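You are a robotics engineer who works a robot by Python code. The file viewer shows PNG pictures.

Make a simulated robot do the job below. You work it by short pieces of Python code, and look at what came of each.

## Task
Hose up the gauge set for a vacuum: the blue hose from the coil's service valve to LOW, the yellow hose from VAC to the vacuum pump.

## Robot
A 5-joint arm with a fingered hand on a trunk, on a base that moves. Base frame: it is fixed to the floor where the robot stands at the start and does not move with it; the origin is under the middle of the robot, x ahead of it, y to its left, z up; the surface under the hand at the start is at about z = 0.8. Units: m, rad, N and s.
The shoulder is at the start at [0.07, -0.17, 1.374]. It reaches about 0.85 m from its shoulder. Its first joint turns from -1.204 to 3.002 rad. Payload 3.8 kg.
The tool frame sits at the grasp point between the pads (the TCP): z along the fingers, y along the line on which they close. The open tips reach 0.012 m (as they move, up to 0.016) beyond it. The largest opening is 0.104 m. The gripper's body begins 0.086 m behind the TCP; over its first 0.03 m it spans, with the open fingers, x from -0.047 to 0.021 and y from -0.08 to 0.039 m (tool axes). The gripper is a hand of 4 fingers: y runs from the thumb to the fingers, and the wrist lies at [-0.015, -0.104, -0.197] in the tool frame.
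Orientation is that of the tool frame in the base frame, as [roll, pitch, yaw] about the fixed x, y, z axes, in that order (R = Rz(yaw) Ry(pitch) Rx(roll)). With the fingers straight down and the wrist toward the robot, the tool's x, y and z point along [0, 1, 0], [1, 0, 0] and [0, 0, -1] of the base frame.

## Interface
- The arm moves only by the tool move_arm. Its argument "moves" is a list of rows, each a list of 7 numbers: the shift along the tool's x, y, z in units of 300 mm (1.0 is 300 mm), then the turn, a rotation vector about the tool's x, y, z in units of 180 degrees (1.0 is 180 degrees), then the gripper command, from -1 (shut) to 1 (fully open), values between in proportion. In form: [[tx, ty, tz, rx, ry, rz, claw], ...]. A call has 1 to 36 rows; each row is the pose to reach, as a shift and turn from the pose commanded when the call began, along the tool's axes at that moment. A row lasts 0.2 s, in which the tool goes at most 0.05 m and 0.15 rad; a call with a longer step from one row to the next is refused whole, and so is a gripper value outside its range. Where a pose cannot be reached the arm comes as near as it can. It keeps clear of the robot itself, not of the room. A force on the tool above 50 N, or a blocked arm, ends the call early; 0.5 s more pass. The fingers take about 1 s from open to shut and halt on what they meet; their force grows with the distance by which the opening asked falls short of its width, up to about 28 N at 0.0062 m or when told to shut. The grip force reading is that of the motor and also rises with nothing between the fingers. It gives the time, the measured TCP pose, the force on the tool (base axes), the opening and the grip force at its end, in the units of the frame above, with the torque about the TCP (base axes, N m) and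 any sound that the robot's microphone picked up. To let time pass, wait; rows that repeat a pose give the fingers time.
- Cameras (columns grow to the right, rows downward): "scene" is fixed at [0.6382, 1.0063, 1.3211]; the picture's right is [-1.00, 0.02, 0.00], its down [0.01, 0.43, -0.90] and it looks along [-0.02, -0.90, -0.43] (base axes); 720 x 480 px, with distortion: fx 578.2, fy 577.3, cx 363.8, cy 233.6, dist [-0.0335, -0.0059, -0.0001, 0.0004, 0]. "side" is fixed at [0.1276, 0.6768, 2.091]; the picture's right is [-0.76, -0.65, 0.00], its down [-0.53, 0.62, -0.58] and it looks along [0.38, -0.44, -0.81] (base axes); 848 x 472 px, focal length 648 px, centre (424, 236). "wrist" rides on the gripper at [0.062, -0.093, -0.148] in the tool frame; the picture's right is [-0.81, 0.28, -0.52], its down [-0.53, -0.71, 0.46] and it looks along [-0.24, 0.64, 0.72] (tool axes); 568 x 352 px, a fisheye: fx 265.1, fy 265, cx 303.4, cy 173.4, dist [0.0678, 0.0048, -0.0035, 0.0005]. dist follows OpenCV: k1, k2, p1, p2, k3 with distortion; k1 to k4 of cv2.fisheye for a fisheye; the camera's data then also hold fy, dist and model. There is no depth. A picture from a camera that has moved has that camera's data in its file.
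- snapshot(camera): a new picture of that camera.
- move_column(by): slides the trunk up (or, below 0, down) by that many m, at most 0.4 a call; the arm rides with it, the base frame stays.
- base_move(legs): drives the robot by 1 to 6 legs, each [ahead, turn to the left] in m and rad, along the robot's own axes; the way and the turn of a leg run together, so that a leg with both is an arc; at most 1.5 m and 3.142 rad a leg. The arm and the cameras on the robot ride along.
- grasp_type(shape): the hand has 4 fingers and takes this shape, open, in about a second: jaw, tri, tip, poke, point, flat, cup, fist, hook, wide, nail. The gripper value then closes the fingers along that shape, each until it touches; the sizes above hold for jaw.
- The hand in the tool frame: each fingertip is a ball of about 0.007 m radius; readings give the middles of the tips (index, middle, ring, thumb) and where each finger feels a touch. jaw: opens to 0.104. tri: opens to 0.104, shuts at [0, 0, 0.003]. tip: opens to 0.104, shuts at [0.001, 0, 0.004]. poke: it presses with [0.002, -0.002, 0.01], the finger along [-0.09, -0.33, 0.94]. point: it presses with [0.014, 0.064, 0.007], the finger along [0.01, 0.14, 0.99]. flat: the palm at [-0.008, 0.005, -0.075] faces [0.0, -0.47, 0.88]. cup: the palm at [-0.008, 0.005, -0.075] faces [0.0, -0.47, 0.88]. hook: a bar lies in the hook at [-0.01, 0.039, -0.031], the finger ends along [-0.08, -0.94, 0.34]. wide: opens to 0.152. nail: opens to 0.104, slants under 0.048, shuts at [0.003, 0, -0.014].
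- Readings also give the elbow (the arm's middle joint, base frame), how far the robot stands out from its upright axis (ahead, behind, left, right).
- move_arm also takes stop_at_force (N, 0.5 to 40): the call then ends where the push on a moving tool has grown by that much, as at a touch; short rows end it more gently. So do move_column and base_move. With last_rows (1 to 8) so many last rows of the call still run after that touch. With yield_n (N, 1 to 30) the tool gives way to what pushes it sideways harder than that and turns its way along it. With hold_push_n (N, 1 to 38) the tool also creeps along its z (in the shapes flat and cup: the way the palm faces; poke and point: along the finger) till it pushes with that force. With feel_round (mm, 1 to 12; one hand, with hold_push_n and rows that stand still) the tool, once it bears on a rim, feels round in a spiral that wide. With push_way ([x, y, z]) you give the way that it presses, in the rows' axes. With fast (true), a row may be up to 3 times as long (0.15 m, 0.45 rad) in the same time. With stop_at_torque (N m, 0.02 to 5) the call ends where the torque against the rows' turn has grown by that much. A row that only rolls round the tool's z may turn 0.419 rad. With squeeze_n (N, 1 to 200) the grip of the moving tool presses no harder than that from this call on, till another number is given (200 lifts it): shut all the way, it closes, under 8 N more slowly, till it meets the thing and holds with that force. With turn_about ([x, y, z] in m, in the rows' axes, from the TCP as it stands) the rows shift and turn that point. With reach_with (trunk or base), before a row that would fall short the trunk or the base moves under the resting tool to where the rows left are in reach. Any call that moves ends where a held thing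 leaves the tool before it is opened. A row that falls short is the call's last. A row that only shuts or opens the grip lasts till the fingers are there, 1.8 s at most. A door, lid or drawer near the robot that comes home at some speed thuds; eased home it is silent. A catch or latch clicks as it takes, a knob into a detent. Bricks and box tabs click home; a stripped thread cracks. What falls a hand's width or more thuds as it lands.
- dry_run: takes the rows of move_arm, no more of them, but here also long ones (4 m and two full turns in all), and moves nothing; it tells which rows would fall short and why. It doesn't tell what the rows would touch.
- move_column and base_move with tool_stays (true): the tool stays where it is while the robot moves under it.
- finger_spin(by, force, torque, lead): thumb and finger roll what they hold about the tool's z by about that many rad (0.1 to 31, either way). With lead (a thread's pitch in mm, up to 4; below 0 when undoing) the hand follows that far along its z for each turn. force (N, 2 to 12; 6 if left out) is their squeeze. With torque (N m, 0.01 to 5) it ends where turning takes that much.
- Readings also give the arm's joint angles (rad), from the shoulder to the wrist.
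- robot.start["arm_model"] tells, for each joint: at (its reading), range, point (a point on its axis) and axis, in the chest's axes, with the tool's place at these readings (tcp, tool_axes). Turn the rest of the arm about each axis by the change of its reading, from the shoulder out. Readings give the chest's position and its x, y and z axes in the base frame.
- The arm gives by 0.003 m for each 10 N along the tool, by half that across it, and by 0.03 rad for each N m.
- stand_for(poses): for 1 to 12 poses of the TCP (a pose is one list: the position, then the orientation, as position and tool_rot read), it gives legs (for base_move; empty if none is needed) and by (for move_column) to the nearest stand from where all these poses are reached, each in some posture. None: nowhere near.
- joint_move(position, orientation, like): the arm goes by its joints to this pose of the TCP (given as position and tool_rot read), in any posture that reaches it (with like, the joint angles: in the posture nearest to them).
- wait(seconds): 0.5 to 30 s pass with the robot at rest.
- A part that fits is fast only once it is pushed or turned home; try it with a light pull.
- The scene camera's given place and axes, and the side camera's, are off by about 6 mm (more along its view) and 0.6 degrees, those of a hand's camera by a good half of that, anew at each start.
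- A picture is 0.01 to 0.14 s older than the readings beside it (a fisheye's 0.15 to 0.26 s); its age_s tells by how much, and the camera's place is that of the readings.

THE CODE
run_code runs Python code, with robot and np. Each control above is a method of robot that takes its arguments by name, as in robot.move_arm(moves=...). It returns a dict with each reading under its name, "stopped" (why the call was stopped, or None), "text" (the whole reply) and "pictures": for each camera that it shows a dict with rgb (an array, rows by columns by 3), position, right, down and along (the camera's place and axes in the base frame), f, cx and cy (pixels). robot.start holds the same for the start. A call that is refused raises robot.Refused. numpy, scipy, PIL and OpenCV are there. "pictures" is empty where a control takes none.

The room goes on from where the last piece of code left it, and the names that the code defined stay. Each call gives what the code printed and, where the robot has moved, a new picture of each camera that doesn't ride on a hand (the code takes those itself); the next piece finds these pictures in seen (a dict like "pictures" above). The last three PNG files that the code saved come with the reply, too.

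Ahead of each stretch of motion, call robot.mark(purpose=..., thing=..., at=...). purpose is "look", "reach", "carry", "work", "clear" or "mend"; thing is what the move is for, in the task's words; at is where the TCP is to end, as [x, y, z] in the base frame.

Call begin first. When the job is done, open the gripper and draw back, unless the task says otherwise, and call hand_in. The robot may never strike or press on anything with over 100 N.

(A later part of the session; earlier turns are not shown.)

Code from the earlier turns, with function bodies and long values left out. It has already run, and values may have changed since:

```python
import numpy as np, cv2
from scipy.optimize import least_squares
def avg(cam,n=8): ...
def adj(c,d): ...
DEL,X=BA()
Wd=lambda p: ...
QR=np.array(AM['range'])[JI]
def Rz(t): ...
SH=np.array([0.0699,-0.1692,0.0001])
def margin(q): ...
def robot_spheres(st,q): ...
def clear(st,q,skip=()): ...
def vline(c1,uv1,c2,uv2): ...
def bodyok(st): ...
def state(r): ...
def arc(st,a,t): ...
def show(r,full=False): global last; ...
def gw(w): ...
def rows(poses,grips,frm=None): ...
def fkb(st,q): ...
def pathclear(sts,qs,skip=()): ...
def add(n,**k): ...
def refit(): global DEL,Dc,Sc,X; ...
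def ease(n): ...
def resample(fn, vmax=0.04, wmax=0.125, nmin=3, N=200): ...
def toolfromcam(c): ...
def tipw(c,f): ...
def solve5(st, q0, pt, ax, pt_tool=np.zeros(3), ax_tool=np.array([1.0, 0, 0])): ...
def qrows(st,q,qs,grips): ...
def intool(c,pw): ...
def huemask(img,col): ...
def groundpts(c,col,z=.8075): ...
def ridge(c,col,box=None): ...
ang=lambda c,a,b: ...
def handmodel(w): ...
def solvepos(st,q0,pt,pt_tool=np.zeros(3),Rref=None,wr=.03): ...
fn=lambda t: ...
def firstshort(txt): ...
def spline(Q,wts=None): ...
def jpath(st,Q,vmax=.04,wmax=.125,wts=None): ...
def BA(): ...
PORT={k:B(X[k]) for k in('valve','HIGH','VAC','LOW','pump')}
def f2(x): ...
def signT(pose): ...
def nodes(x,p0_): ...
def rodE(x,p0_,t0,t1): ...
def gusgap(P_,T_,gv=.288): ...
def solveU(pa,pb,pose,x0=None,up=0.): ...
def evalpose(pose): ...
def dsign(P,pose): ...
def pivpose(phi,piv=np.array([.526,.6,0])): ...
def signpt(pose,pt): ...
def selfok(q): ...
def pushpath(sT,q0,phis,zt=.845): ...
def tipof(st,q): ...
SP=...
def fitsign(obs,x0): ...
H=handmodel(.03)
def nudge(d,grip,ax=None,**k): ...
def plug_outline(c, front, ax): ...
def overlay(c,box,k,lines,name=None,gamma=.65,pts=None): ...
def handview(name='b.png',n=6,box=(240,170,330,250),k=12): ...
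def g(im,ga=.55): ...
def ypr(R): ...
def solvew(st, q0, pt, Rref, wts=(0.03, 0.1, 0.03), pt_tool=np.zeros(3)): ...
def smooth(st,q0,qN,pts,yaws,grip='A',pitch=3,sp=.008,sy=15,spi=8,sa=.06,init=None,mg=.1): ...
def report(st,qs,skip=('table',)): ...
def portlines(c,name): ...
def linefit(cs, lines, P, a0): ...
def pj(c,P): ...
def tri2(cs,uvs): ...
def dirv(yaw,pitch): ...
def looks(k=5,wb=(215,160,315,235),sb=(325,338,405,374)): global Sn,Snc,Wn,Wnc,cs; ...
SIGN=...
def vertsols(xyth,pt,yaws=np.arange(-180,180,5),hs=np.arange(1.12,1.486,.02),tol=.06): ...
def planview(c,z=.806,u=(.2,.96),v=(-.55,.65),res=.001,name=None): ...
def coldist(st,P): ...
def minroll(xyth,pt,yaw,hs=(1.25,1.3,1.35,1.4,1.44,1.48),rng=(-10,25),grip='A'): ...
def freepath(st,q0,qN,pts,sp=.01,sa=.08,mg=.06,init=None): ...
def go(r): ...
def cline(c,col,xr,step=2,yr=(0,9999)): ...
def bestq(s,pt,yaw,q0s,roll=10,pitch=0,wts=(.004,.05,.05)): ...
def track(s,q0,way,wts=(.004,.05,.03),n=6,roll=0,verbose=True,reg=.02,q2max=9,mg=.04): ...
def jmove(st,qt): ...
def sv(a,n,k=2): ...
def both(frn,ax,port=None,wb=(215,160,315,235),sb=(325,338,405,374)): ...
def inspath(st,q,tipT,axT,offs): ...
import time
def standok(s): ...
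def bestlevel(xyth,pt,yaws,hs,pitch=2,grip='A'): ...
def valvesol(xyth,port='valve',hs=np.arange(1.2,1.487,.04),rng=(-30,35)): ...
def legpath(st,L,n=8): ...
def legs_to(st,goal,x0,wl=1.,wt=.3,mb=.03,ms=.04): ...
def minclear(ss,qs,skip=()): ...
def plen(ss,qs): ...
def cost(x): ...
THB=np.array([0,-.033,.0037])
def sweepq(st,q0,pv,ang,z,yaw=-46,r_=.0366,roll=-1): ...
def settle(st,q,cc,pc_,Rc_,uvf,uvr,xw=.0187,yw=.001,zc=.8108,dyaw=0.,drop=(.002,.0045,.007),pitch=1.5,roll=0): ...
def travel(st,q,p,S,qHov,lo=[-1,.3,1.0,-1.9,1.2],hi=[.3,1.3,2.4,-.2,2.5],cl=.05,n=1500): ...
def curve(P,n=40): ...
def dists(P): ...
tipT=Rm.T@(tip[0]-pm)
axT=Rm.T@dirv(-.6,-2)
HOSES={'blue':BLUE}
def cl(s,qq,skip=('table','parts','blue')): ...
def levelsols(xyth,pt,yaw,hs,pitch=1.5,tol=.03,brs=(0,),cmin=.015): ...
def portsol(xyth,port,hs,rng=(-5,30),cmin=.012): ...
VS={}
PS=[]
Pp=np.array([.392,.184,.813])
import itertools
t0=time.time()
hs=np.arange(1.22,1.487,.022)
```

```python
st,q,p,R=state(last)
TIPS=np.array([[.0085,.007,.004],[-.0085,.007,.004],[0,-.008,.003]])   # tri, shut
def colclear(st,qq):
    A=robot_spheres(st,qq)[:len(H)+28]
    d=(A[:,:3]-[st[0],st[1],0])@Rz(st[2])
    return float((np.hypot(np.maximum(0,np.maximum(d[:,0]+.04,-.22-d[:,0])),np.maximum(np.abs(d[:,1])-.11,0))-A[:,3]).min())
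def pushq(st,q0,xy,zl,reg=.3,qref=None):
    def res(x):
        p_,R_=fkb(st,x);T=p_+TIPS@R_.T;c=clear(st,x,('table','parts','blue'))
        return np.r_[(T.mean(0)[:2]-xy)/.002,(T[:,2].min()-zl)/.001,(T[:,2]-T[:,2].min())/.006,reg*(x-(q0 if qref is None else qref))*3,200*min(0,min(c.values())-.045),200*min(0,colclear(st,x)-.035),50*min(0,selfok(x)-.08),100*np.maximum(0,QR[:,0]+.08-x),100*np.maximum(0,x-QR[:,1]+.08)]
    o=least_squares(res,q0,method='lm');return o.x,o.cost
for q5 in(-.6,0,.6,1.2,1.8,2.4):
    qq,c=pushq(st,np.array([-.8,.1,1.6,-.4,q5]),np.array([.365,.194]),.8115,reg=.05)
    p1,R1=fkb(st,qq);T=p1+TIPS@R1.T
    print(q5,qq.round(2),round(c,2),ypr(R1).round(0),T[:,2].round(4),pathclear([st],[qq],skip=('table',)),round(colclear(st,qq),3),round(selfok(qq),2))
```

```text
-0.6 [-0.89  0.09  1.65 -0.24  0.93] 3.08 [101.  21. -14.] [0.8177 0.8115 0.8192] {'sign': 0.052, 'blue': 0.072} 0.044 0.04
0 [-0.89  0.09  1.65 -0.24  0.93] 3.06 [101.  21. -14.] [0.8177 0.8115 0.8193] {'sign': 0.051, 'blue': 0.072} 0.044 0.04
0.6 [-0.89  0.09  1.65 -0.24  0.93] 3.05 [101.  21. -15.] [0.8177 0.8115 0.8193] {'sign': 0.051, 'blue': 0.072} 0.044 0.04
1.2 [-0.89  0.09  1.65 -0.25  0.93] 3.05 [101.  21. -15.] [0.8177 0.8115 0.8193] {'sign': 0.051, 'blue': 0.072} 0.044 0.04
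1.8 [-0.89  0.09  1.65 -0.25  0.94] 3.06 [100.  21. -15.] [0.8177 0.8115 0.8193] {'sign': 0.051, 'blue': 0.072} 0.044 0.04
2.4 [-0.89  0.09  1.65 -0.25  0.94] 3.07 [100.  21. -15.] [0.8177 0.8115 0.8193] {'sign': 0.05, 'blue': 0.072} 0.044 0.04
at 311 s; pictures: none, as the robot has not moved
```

```python
print(HOSES if not hasattr(HOSES,'keys') else list(HOSES.keys()))
print(H.shape if hasattr(H,'shape') else H)
print(PORT, SIGN, tipT, axT)
S=adj(avg('scene'),DEL['S']);D=adj(avg('side'),DEL['D'])
sv(g(S['rgb']),'s.png',2);sv(g(D['rgb']),'d.png',2)
```

```text
['blue']
(57, 4)
{'valve': array([0.6856, 0.0895, 0.869 ]), 'HIGH': array([0.6857, 0.2641, 0.8695]), 'VAC': array([0.6854, 0.3079, 0.8697]), 'LOW': array([0.6854, 0.3516, 0.8695]), 'pump': array([0.6823, 0.4499, 0.8695])} (np.float64(-0.0950673274056499), np.float64(0.008916205938559029), np.float64(-0.3820828588676817)) [0.0315 0.     0.0039] [0.9994 0.0046 0.0341]
at 311 s; pictures: s.png, d.png
```

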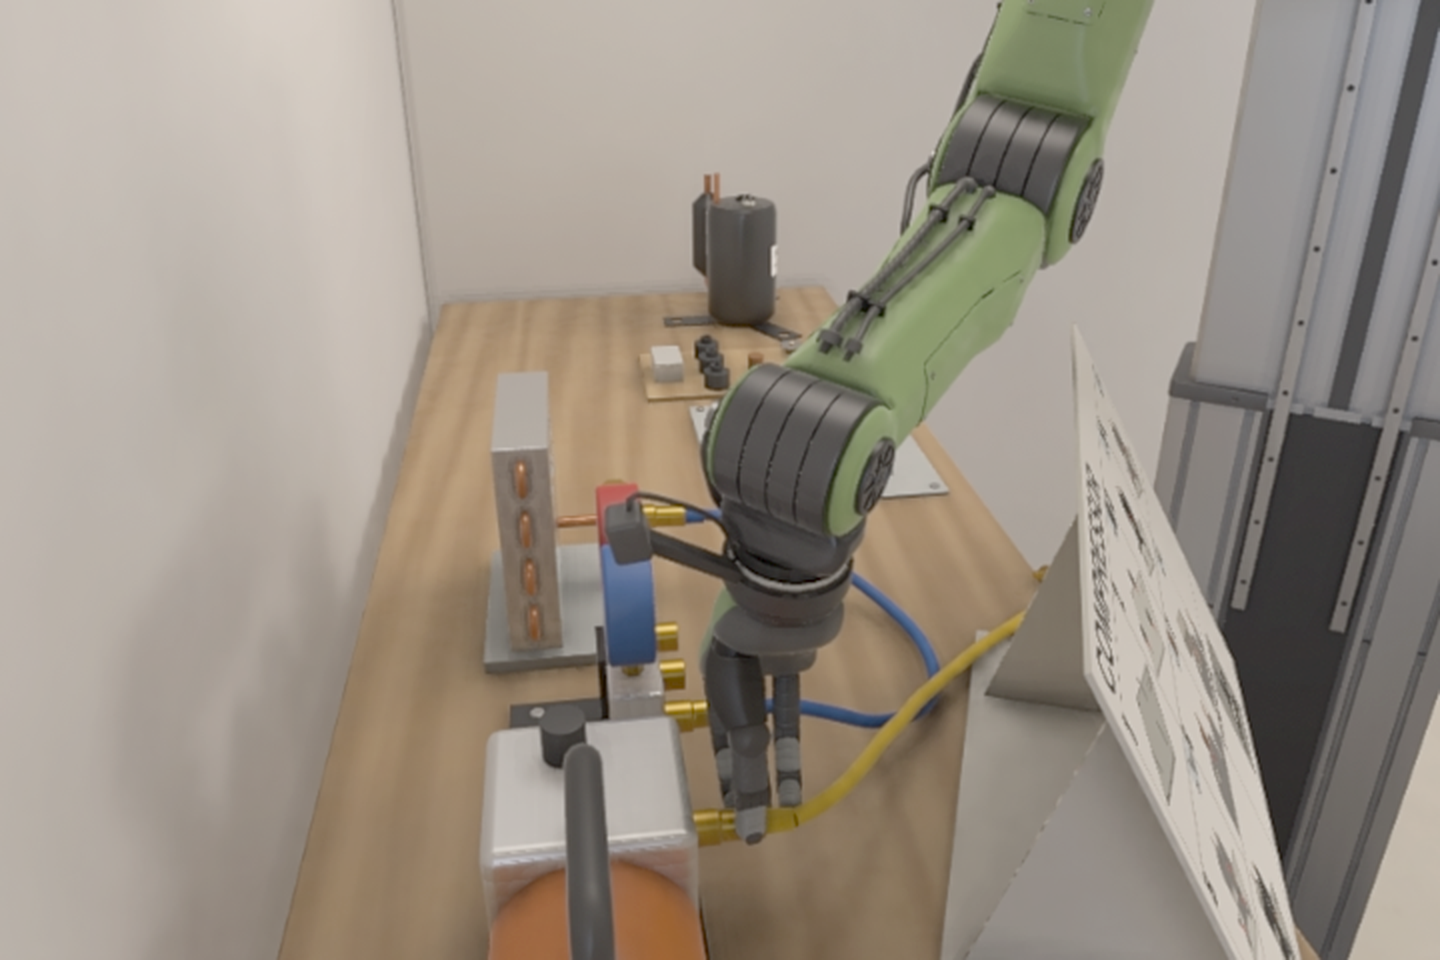

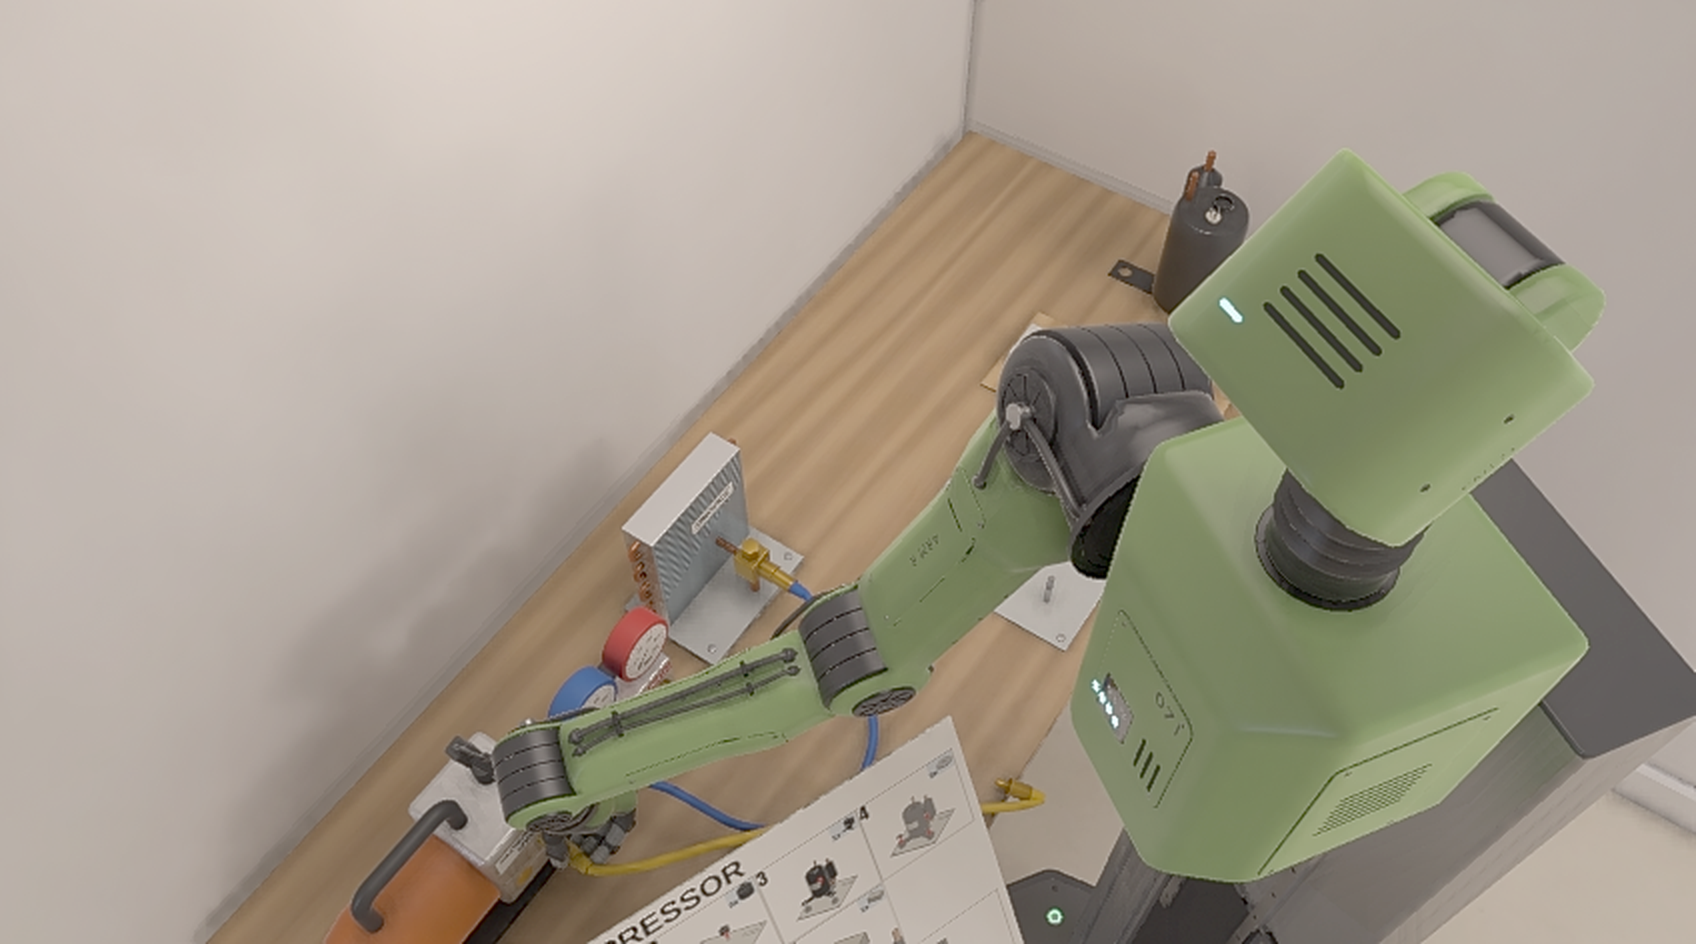

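```python
st,q,p,R=state(last)
print(TIPS,THB,QR)
offs=[(0.003,0,0),(0.003,0,0),(0.003,0,0),(-.003,-.007,.014),(-.02,-.018,.04),(-.035,-.035,.07)]
qs=inspath(st,q,tipT,axT,offs);report(st,qs)
```

```text
[[ 0.0085  0.007   0.004 ]
 [-0.0085  0.007   0.004 ]
 [ 0.     -0.008   0.003 ]] [ 0.     -0.033   0.0037] [[-1.1519  2.9671]
 [-0.4014  2.5656]
 [ 0.0349  2.5133]
 [-2.0071  2.0071]
 [-3.002   3.002 ]]
[ 0.32  0.16  1.09 -1.54  2.49] [0.67  0.452 0.875] [ -0.   2. -26.] self 0.30 {'sign': 0.05, 'gauge': 0.023, 'pump': 0.012, 'blue': 0.031}
[ 0.32  0.16  1.09 -1.54  2.49] [0.67  0.452 0.875] [ -0.   2. -26.] self 0.30 {'sign': 0.05, 'gauge': 0.023, 'pump': 0.012, 'blue': 0.031}
[ 0.32  0.16  1.09 -1.54  2.49] [0.67  0.452 0.875] [ -0.   2. -26.] self 0.30 {'sign': 0.05, 'gauge': 0.023, 'pump': 0.012, 'blue': 0.031}
[ 0.28  0.16  1.19 -1.61  2.49] [0.664 0.445 0.889] [ -0.   2. -26.] self 0.30 {'sign': 0.046, 'gauge': 0.025, 'pump': 0.019, 'blue': 0.034}
[ 0.21  0.16  1.39 -1.74  2.5 ] [0.647 0.434 0.915] [ -0.   2. -25.] self 0.30 {'sign': 0.038, 'gauge': 0.041, 'pump': 0.036, 'blue': 0.05}
[ 0.15  0.17  1.57 -1.88  2.51] [0.632 0.417 0.945] [ -0.   2. -24.] self 0.31 {'sign': 0.035, 'gauge': 0.058, 'pump': 0.055, 'blue': 0.063}
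at 311 s; pictures: none, as the robot has not moved
```

```python
qP,cP=pushq(st,np.array([-0.89,0.09,1.65,-0.24,0.93]),np.array([.365,.194]),.8115);print(qP,cP);report(st,[qP])
for xy in [(.375,.2),(.385,.205),(.395,.21),(.40,.215)]:
    x,c=pushq(st,qP,np.array(xy),.8115);print(xy,c,colclear(st,x));report(st,[x])
p1,R1=fkb(st,qP);print(R1)
```

```text
[-0.8876  0.0904  1.6495 -0.2426  0.933 ] 3.048586195037038
[-0.89  0.09  1.65 -0.24  0.93] [0.365 0.192 0.82 ] [101.  21. -15.] self 0.04 {'sign': 0.051, 'blue': 0.072}
(0.375, 0.2) 2.059112070380812 0.047133568531312287
[-0.87  0.1   1.63 -0.2   0.84] [0.375 0.198 0.82 ] [107.  21. -11.] self 0.05 {'sign': 0.052, 'gus0': 0.07, 'blue': 0.062}
(0.385, 0.205) 1.2674380168533592 0.050371191547706466
[-0.86  0.11  1.61 -0.14  0.71] [0.385 0.203 0.819] [115.  19.  -6.] self 0.06 {'sign': 0.055, 'gus0': 0.06, 'blue': 0.054}
(0.395, 0.21) 0.7371827565409332 0.05274873389127726
[-0.84  0.11  1.6  -0.09  0.58] [0.394 0.208 0.818] [123.  16.  -2.] self 0.07 {'sign': 0.057, 'gus0': 0.05, 'blue': 0.049}
(0.4, 0.215) 0.6498764211877106 0.053235578717446407
[-0.83  0.11  1.57 -0.03  0.56] [0.399 0.213 0.818] [125.  16.   1.] self 0.07 {'sign': 0.057, 'gus0': 0.045, 'blue': 0.045}
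[[-0.1727  0.9283 -0.3292]
 [ 0.9159  0.2743  0.2931]
 [ 0.3624 -0.2509 -0.8976]]
at 311 s; pictures: none, as the robot has not moved
```

```python
for k in SP: print(k,signpt(SIGN,SP[k]).round(3))
im=planview(D,z=.808,u=(.25,.75),v=(-.1,.5),res=.0005,name='a.png')
im=planview(S,z=.808,u=(.25,.75),v=(-.1,.5),res=.0005,name='b.png')
```

```text
top1 [0.404 0.21  1.062]
top2 [0.564 0.596 1.062]
foot1 [0.464 0.275 0.804]
foot2 [0.559 0.509 0.804]
base1 [0.441 0.194 0.804]
base2 [0.599 0.581 0.804]
bot1 [0.265 0.269 0.804]
at 311 s; pictures: a.png, b.png
```

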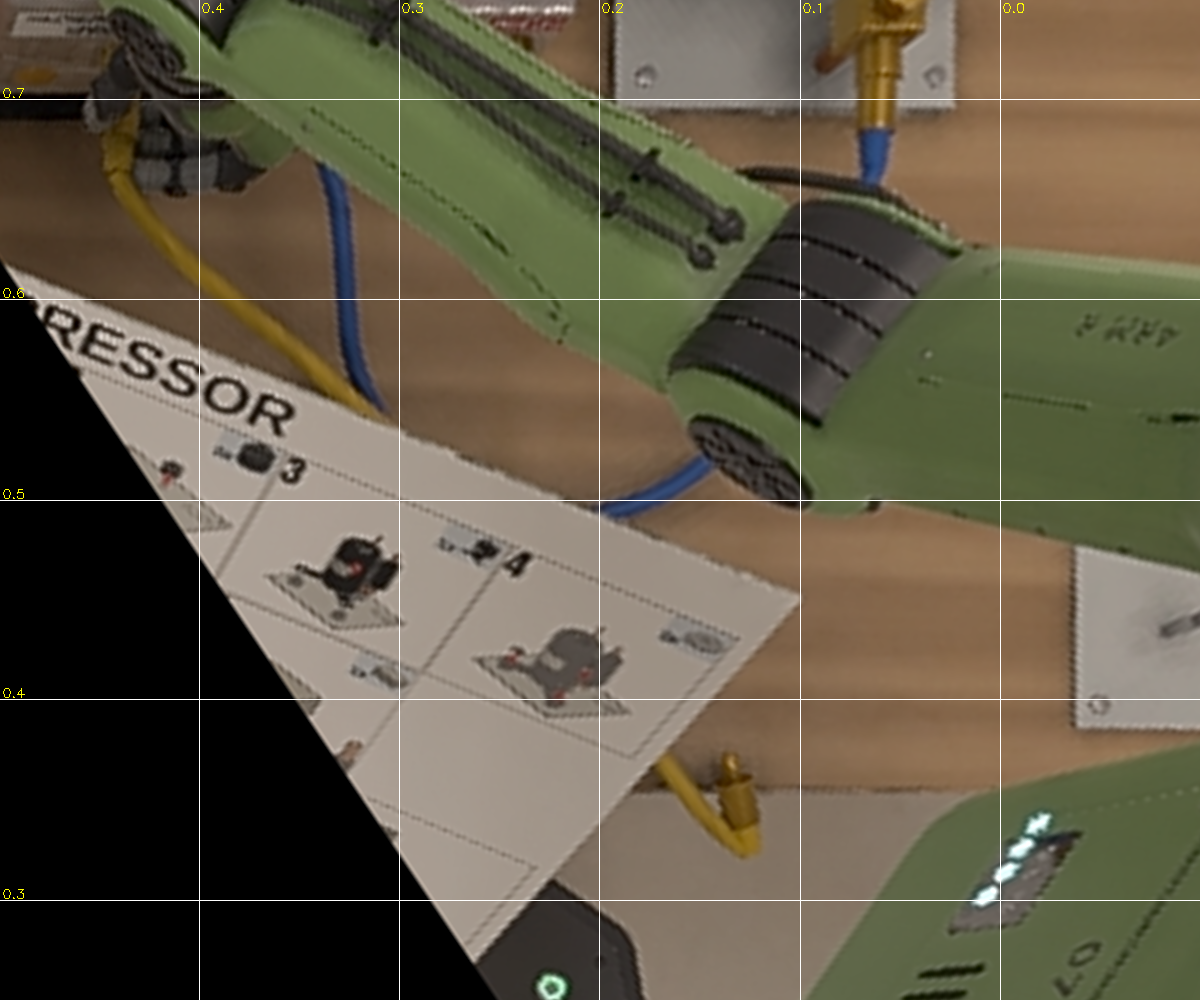

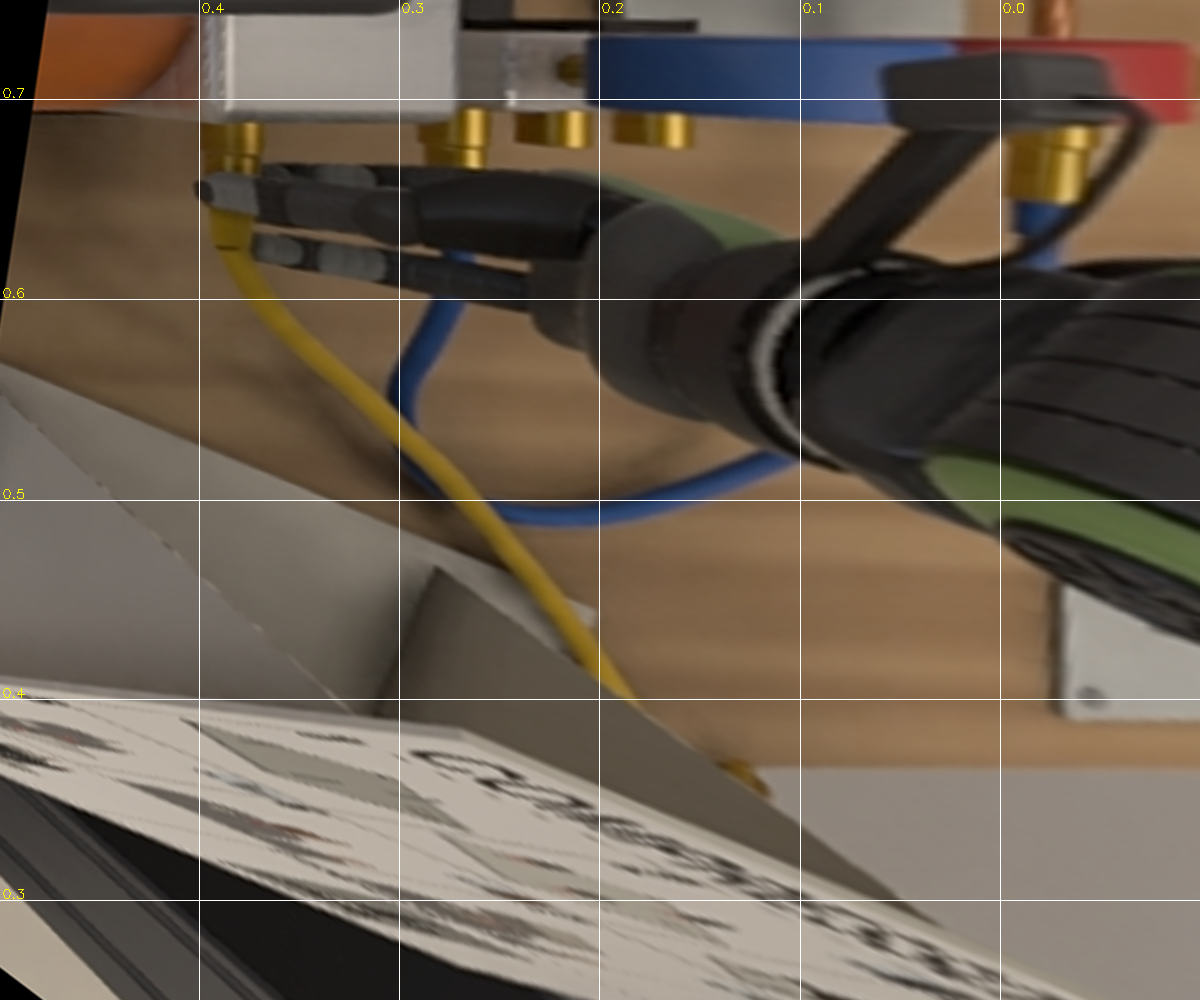

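```python
YEL=curve([(0.643,0.452,.868),(0.58,0.384,.85),(0.547,0.336,.838),(0.505,0.282,.826),(0.474,0.248,.817),(0.44,0.218,.811),(0.405,0.193,.809),(0.37,0.17,.808),(0.325,0.126,.808)],60)
HOSES['yel']=YEL
qP,cP=pushq(st,qP,np.array([.366,.203]),.8115);report(st,[qP]);print(colclear(st,qP))
qH,_=pushq(st,qP,np.array([.385,.182]),.86);report(st,[qH]);print(colclear(st,qH))
offs=[(0.003,0,0),(0.003,0,0),(0.003,0,0),(-.003,-.007,.014),(-.02,-.018,.04),(-.035,-.035,.07)]
qsA=inspath(st,q,tipT,axT,offs)
def clearpath(st,q0,qN,pts,cl=.04,sp=.03,sa=.08,mg=.06,skip=('table',),init=None,qprev=None,sf=.06):
    n=len(pts)
    def res(x):
        Q=np.vstack([q0,x.reshape(n,5),qN]);Q2=Q if qprev is None else np.vstack([qprev,Q])
        return np.r_[np.concatenate([(fkb(st,Q[i+1])[0]-pts[i])/sp for i in range(n)]),(np.diff(Q2,2,axis=0)/sa).ravel(),(np.diff(Q,axis=0)/(sa*6)).ravel(),[min(0,selfok(a)-sf)/.01 for a in Q[1:-1]],np.ravel([[min(0,v-cl)/.002 for v in clear(st,a,skip).values()] for a in Q[1:-1]]),[min(0,colclear(st,a)-.035)/.002 for a in Q[1:-1]]]
    x0=np.linspace(q0,qN,n+2)[1:-1] if init is None else np.array(init)
    lo=np.tile(QR[:,0]+mg,n);hi=np.tile(QR[:,1]-mg,n)
    o=least_squares(res,np.clip(x0.ravel(),lo+1e-3,hi-1e-3),bounds=(lo,hi),max_nfev=40)
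    return [q0]+list(o.x.reshape(n,5))+[qN]
pts=curve([fkb(st,qsA[-1])[0],(.56,.28,.97),(.46,.17,.92),fkb(st,qH)[0]],8)[1:-1]
QB=clearpath(st,qsA[-1],qH,pts,cl=.04)
report(st,QB)
```

```text
[-0.88  0.05  1.53  0.1   0.41] [0.364 0.203 0.817] [130.  14.   4.] self 0.00 {'sign': 0.048, 'gus0': 0.066, 'blue': 0.079, 'yel': 0.011}
0.028580679619433384
[-0.96  0.18  1.48  0.46  0.9 ] [0.384 0.179 0.867] [121.  36.   8.] self 0.13 {'yel': 0.04}
0.034753992964759256
[ 0.15  0.17  1.57 -1.88  2.51] [0.632 0.417 0.945] [ -0.   2. -24.] self 0.31 {'sign': 0.035, 'gauge': 0.058, 'pump': 0.055, 'blue': 0.063, 'yel': 0.063}
[-0.01  0.23  1.69 -1.68  2.16] [0.634 0.39  0.934] [ 23.   7. -26.] self 0.37 {'sign': 0.041, 'gauge': 0.04, 'pump': 0.055, 'blue': 0.039, 'yel': 0.066}
[-0.26  0.36  1.69 -1.44  1.94] [0.625 0.275 0.877] [ 40.   6. -18.] self 0.49 {'sign': 0.068, 'gauge': 0.038, 'blue': 0.042, 'yel': 0.074}
[-0.35  0.36  1.59 -1.07  1.9 ] [0.621 0.268 0.839] [ 47.  13. -20.] self 0.41 {'sign': 0.062, 'gauge': 0.04, 'blue': 0.047, 'yel': 0.063}
[-0.43  0.31  1.49 -0.77  1.95] [0.584 0.264 0.806] [ 45.  20. -26.] self 0.29 {'sign': 0.049, 'gauge': 0.08, 'blue': 0.04, 'yel': 0.039}
[-0.65  0.08  1.42 -0.43  1.88] [0.413 0.238 0.768] [ 41.  20. -37.] self 0.04 {'sign': 0.04, 'gus0': 0.037, 'blue': 0.035, 'yel': 0.009}
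[-0.87  0.22  1.6   0.13  1.48] [0.433 0.228 0.87 ] [ 81.  46. -13.] self 0.17 {'sign': 0.045, 'gus0': 0.033, 'blue': 0.044, 'yel': 0.029}
[-0.96  0.18  1.48  0.46  0.9 ] [0.384 0.179 0.867] [121.  36.   8.] self 0.13 {'yel': 0.04}
at 311 s; pictures: none, as the robot has not moved
```

```python
HOSES.pop('yel')
qP,cP=pushq(st,np.array([-0.89,0.09,1.65,-0.24,0.93]),np.array([.366,.203]),.8115);report(st,[qP]);print(colclear(st,qP))
qH,_=pushq(st,qP,np.array([.385,.182]),.85,reg=1);report(st,[qH]);print(colclear(st,qH))
def posq(st,q0,pt,qref,cl=.04,reg=1.,skip=('table',),sp=.01,sf=.06):
    def res(x):
        return np.r_[(fkb(st,x)[0]-pt)/sp,reg*(x-qref),[min(0,v-cl)/.003 for v in clear(st,x,skip).values()],min(0,colclear(st,x)-.035)/.003,min(0,selfok(x)-sf)/.01,100*np.maximum(0,QR[:,0]+.06-x),100*np.maximum(0,x-QR[:,1]+.06)]
    return least_squares(res,q0,method='lm').x
pts=curve([fkb(st,qsA[-1])[0],(.57,.29,.97),(.47,.17,.925),fkb(st,qH)[0]],8)[1:-1]
ref=np.linspace(qsA[-1],qH,8)[1:-1];QB=[qsA[-1]]
for a,b in zip(pts,ref): QB.append(posq(st,QB[-1],a,b,reg=3))
QB.append(qH);report(st,QB)
```

```text
[-0.88  0.08  1.65 -0.24  0.97] [0.366 0.201 0.82 ] [ 98.  23. -15.] self 0.04 {'sign': 0.045, 'gus0': 0.073, 'blue': 0.069}
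0.040473902141324625
[-0.98  0.17  1.79 -0.21  0.73] [0.384 0.18  0.857] [118.  18.  -6.] self 0.12 {'sign': 0.062, 'gus0': 0.079, 'blue': 0.08}
0.061228614969814354
[ 0.15  0.17  1.57 -1.88  2.51] [0.632 0.417 0.945] [ -0.   2. -24.] self 0.31 {'sign': 0.035, 'gauge': 0.058, 'pump': 0.055, 'blue': 0.063}
[-0.07  0.23  1.87 -1.83  2.24] [0.61  0.37  0.962] [ 18.   7. -25.] self 0.37 {'sign': 0.046, 'gauge': 0.069, 'blue': 0.068}
[-0.36  0.33  2.1  -1.61  1.98] [0.583 0.315 0.968] [ 41.  13. -22.] self 0.38 {'sign': 0.08}
[-0.62  0.45  2.2  -1.36  1.73] [0.552 0.259 0.964] [ 66.  12. -17.] self 0.41 {'sign': 0.076}
[-0.82  0.53  2.2  -1.1   1.47] [0.516 0.209 0.949] [ 88.   9. -15.] self 0.48 {'sign': 0.062}
[-1.    0.56  2.1  -0.67  1.28] [0.476 0.174 0.927] [106.  14. -14.] self 0.51 {'sign': 0.04, 'blue': 0.076}
[-1.03  0.4   1.97 -0.43  0.98] [0.432 0.162 0.896] [115.  15. -11.] self 0.35 {'sign': 0.052, 'blue': 0.072}
[-0.98  0.17  1.79 -0.21  0.73] [0.384 0.18  0.857] [118.  18.  -6.] self 0.12 {'sign': 0.062, 'gus0': 0.079, 'blue': 0.08}
at 311 s; pictures: none, as the robot has not moved
```

```python
Qa=[qsA[2],qsA[3],qsA[4],qsA[5],QB[1],QB[2],QB[3]]
qs=jpath(st,Qa,vmax=.03,wmax=.125)
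allq=[qsA[0],qsA[0],qsA[0]]+qs
gr=[gw(.02),gw(.028),gw(.034)]+[gw(.034)]*4+list(np.linspace(gw(.034),gw(.06),len(qs)-4))
rw=qrows(st,q,allq,gr);print(len(rw));print(pathclear([st]*len(allq),allq))
print(robot.dry_run(moves=rw)['text'])
report(st,qs[:5])
```

```text
18
{'sign': 0.033, 'gauge': 0.023, 'pump': 0.012, 'table': 0.053, 'blue': 0.031}
every row is in reach
fingertips at the last pose, as now bent (base frame): [[0.525, 0.32, 0.956], [0.521, 0.308, 0.954], [0.514, 0.291, 0.955], [0.501, 0.323, 0.965]]
[ 0.3   0.16  1.15 -1.58  2.49] [0.666 0.447 0.884] [ -1.   2. -26.] self 0.30 {'sign': 0.048, 'gauge': 0.023, 'pump': 0.016, 'blue': 0.033}
[ 0.24  0.16  1.3  -1.68  2.5 ] [0.654 0.439 0.903] [ -0.   2. -26.] self 0.30 {'sign': 0.041, 'gauge': 0.033, 'pump': 0.029, 'blue': 0.042}
[ 0.19  0.16  1.45 -1.79  2.51] [0.641 0.429 0.926] [ -1.   2. -25.] self 0.30 {'sign': 0.037, 'gauge': 0.048, 'pump': 0.042, 'blue': 0.056}
[ 0.14  0.17  1.59 -1.89  2.5 ] [0.631 0.415 0.947] [ -0.   2. -24.] self 0.31 {'sign': 0.035, 'gauge': 0.059, 'pump': 0.056, 'blue': 0.064}
[ 0.07  0.19  1.72 -1.9   2.42] [0.621 0.397 0.958] [  6.   4. -25.] self 0.33 {'sign': 0.033, 'gauge': 0.064, 'pump': 0.072, 'blue': 0.067}
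at 311 s; pictures: scene, side
```

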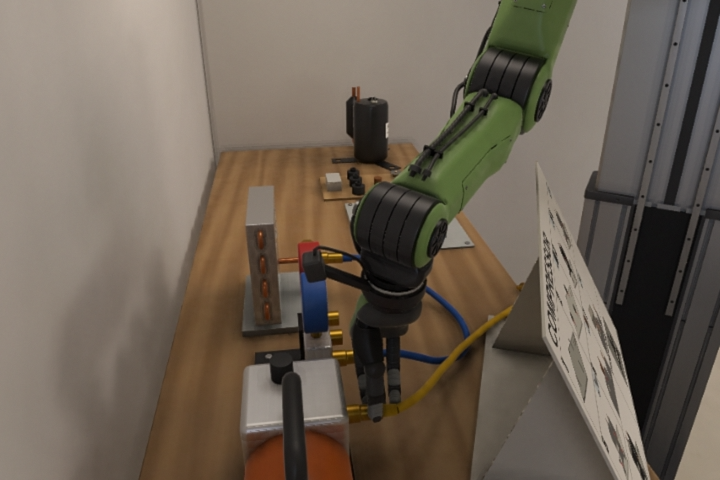

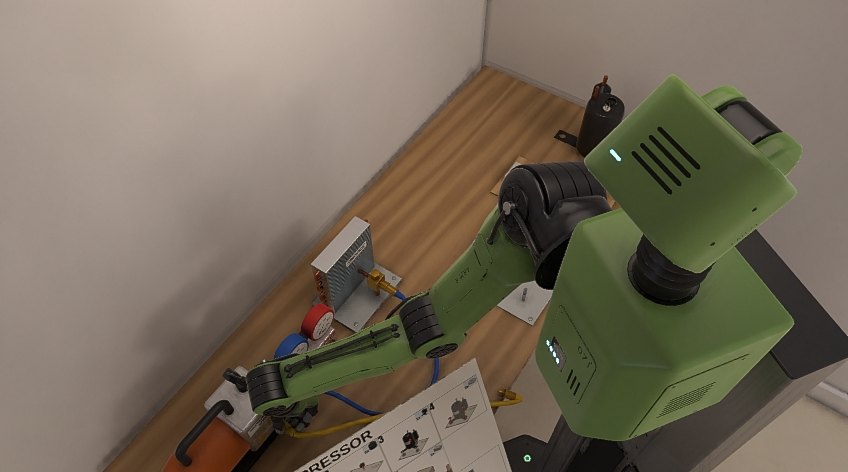

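```python
pm,Rm=fkb(st,q)
allq=[q,q,q]+jpath(st,[q]+inspath(st,q,tipT,axT,[(-.005,-.007,.014),(-.02,-.018,.04),(-.033,-.037,.07)])+[QB[1],QB[2],QB[3]],vmax=.03,wmax=.125)
gr=[gw(.02),gw(.028),gw(.034)]+[gw(.034)]*4+list(np.linspace(gw(.034),gw(.06),len(allq)-7))
rw=rows([fkb(st,x) for x in allq],gr,frm=(pm-np.array([.0043,0,0]),Rm))
robot.mark(purpose='clear',thing='yellow hose at the vacuum pump',at=[float(x) for x in Wd(fkb(st,QB[3])[0])])
st,q,p,R=go(robot.move_arm(moves=rw))
```

```text
t 315.9 stopped None | base [0.168  0.2059] hd 55.2 h 1.4799 q [-0.609  0.442  2.194 -1.367  1.721]
  tcp [0.5486 0.2592 0.9634] x [0.4062 0.8899 0.2075] y [ 0.8925 -0.3377 -0.299 ] F [-0.1534  0.4201  1.1   ] M [-0.0309 -0.0065  0.04  ] w 0.0589 gf 0.1
   fingertips: [[0.0066, 0.0365, 0.0037], [-0.0102, 0.0368, 0.0039], [-0.0284, 0.0382, 0.0003], [0.0003, -0.0379, 0.0028]]
   joints allow a turn about the tool's z of: [0.175, -0.698]
   stops so far: 1
at 316 s; pictures: scene, side
```

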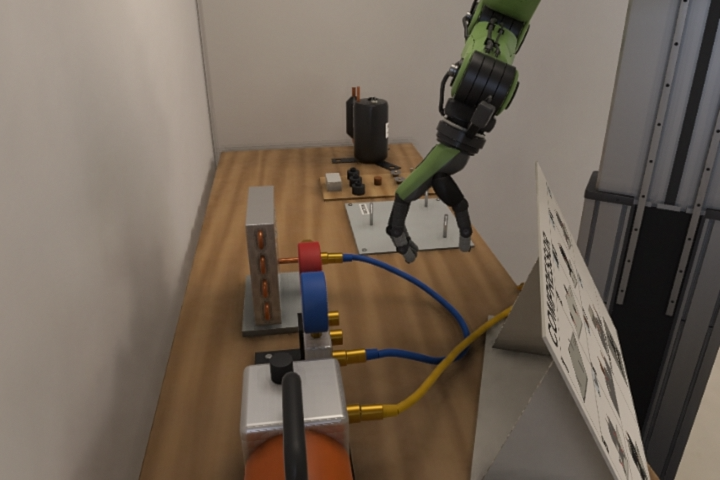

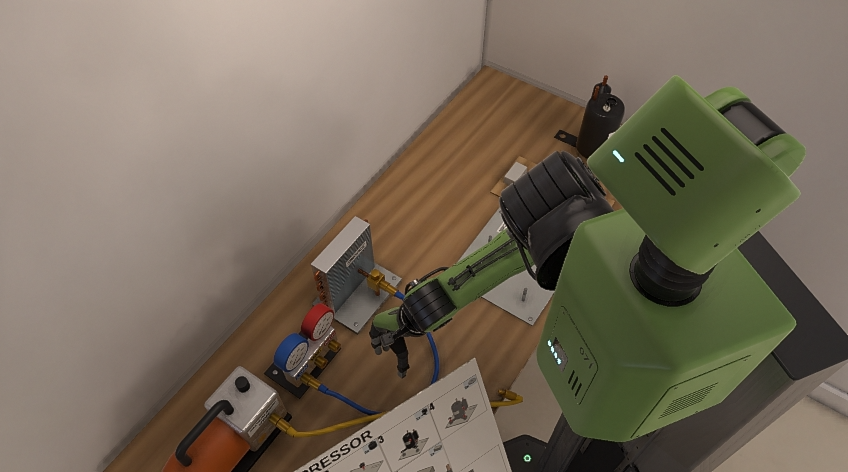

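```python
robot.mark(purpose='reach',thing='yellow hose (free end at the bench edge)',at=[float(x) for x in Wd(fkb(st,qH)[0])])
st,q,p,R=go(robot.grasp_type(shape='tri'))
Q=[q,QB[4],QB[5]-np.array([0,.04,0,0,0]),QB[6],qH]
qs=jpath(st,Q,vmax=.028,wmax=.11)
gr=list(np.linspace(.6,-1,5))+[-1]*(len(qs)-5)
report(st,qs);rw=qrows(st,q,qs,gr);print(robot.dry_run(moves=rw)['text'])
```

```text
t 316.8 stopped None | base [0.168 0.206] hd 55.2 h 1.4799 q [-0.609  0.44   2.194 -1.368  1.721]
  tcp [0.5484 0.2593 0.9633] x [0.4062 0.8899 0.2075] y [ 0.8925 -0.3377 -0.299 ] F [ 0.1874 -0.122  -0.3   ] M [0.0011 0.0099 0.01  ] w 0.1018 gf 0.1
   fingertips: [[0.0091, 0.0581, 0.0033], [-0.0092, 0.0588, 0.0042], [-0.0253, -0.0071, -0.0531], [0.0005, -0.0587, 0.0023]]
   stops so far: 1
[-0.63  0.45  2.2  -1.35  1.7 ] [0.545 0.255 0.961] [ 68.  12. -17.] self 0.41 {'sign': 0.072}
[-0.67  0.47  2.2  -1.3   1.64] [0.539 0.243 0.959] [ 73.  11. -16.] self 0.43 {'sign': 0.071}
[-0.73  0.49  2.21 -1.24  1.57] [0.53  0.23  0.956] [ 78.  10. -16.] self 0.45 {'sign': 0.07}
[-0.78  0.52  2.21 -1.16  1.51] [0.52  0.217 0.952] [ 84.   9. -15.] self 0.47 {'sign': 0.066}
[-0.85  0.53  2.2  -1.06  1.45] [0.508 0.205 0.947] [ 90.   9. -15.] self 0.49 {'sign': 0.058}
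[-0.92  0.54  2.17 -0.92  1.4 ] [0.493 0.194 0.94 ] [ 95.  11. -16.] self 0.50 {'sign': 0.049}
[-0.98  0.53  2.13 -0.75  1.33] [0.474 0.183 0.932] [100.  14. -15.] self 0.49 {'sign': 0.039}
[-1.02  0.5   2.08 -0.61  1.22] [0.456 0.173 0.92 ] [106.  15. -14.] self 0.45 {'sign': 0.037, 'blue': 0.077}
[-1.03  0.44  2.01 -0.49  1.07] [0.44  0.165 0.906] [112.  15. -12.] self 0.39 {'sign': 0.045, 'blue': 0.074}
[-1.02  0.36  1.94 -0.39  0.93] [0.421 0.163 0.888] [116.  15. -10.] self 0.31 {'sign': 0.06, 'blue': 0.074}
[-1.    0.27  1.86 -0.3   0.82] [0.403 0.169 0.872] [117.  16.  -8.] self 0.22 {'sign': 0.07, 'blue': 0.078}
[-0.98  0.2   1.81 -0.23  0.76] [0.387 0.177 0.861] [118.  17.  -7.] self 0.15 {'sign': 0.064}
[-0.98  0.17  1.79 -0.21  0.73] [0.382 0.18  0.857] [118.  18.  -6.] self 0.12 {'sign': 0.061}
every row is in reach
fingertips at the last pose, as now bent (base frame): [[0.402, 0.264, 0.852], [0.412, 0.251, 0.845], [0.383, 0.189, 0.902], [0.314, 0.188, 0.863]]
at 317 s; pictures: scene, side
```

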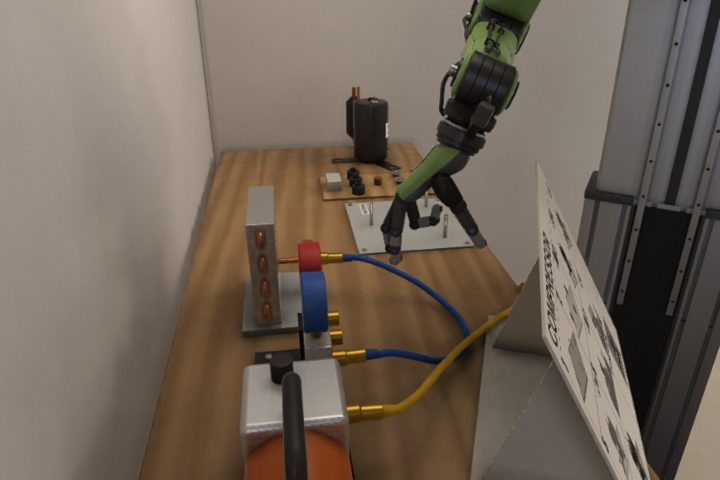

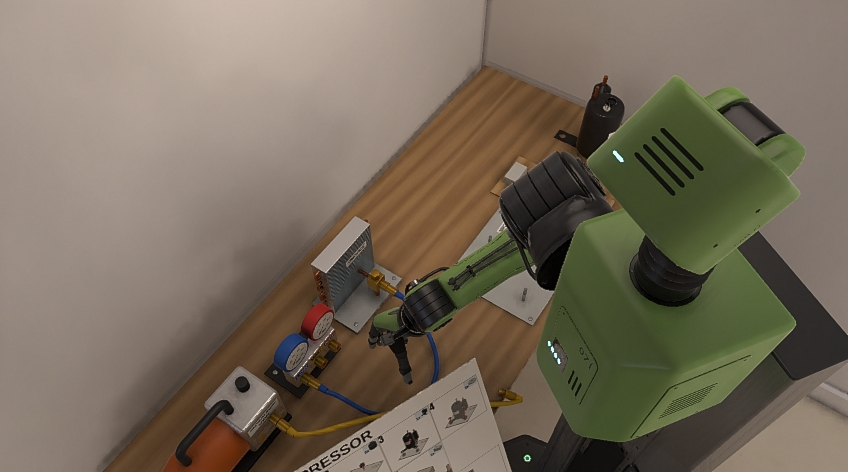

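```python
q4_=posq(st,QB[4],np.array([.52,.20,.945]),QB[4],cl=.055,reg=3)
q5_=posq(st,QB[5],np.array([.475,.155,.915]),(q4_+QB[6])/2,cl=.055,reg=6)
q6_=posq(st,QB[6],np.array([.425,.153,.882]),(q5_+qH)/2,cl=.055,reg=6)
qs=jpath(st,[q,q4_,q5_,q6_,qH],vmax=.028,wmax=.11)
gr=list(np.linspace(.6,-1,5))+[-1]*(len(qs)-5)
mc=pathclear([st]*len(qs),qs);print(mc,min(margin(x) for x in qs));rw=qrows(st,q,qs,gr);t=robot.dry_run(moves=rw)['text'];print(t)
assert mc['sign']>.045 and 'every row' in t
st,q,p,R=go(robot.move_arm(moves=rw,squeeze_n=8))
W=adj(avg('wrist',2),DEL['W']);W=adj(avg('wrist',4),DEL['W'])
overlay(W,(0,0,568,352),3,[pj(W,YEL),pj(W,[signpt(SIGN,SP['bot1']),signpt(SIGN,SP['base1'])])],'a.png')
```

```text
{'sign': 0.047, 'table': 0.04, 'blue': 0.068} 0.09683079472287126
every row is in reach
fingertips at the last pose, as now bent (base frame): [[0.402, 0.264, 0.852], [0.412, 0.251, 0.845], [0.383, 0.189, 0.902], [0.314, 0.188, 0.863]]
t 320.9 stopped None | base [0.168 0.206] hd 55.2 h 1.4799 q [-0.979  0.182  1.796 -0.215  0.747]
  tcp [0.3839 0.1798 0.8585] x [-0.4424  0.844   0.3032] y [ 0.8619  0.4936 -0.1165] F [-0.5169  0.7634  0.8   ] M [ 0.021   0.0077 -0.01  ] w 0.0 gf 8.4
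   fingertips: [[0.0082, 0.0031, 0.0041], [-0.0083, 0.0024, 0.0027], [-0.0257, -0.0045, -0.0651], [0.0, -0.0045, 0.0018]]
   joints allow a turn about the tool's z of: [0.0, 0.0]
   stops so far: 1
at 321 s; pictures: scene, side, a.png
```

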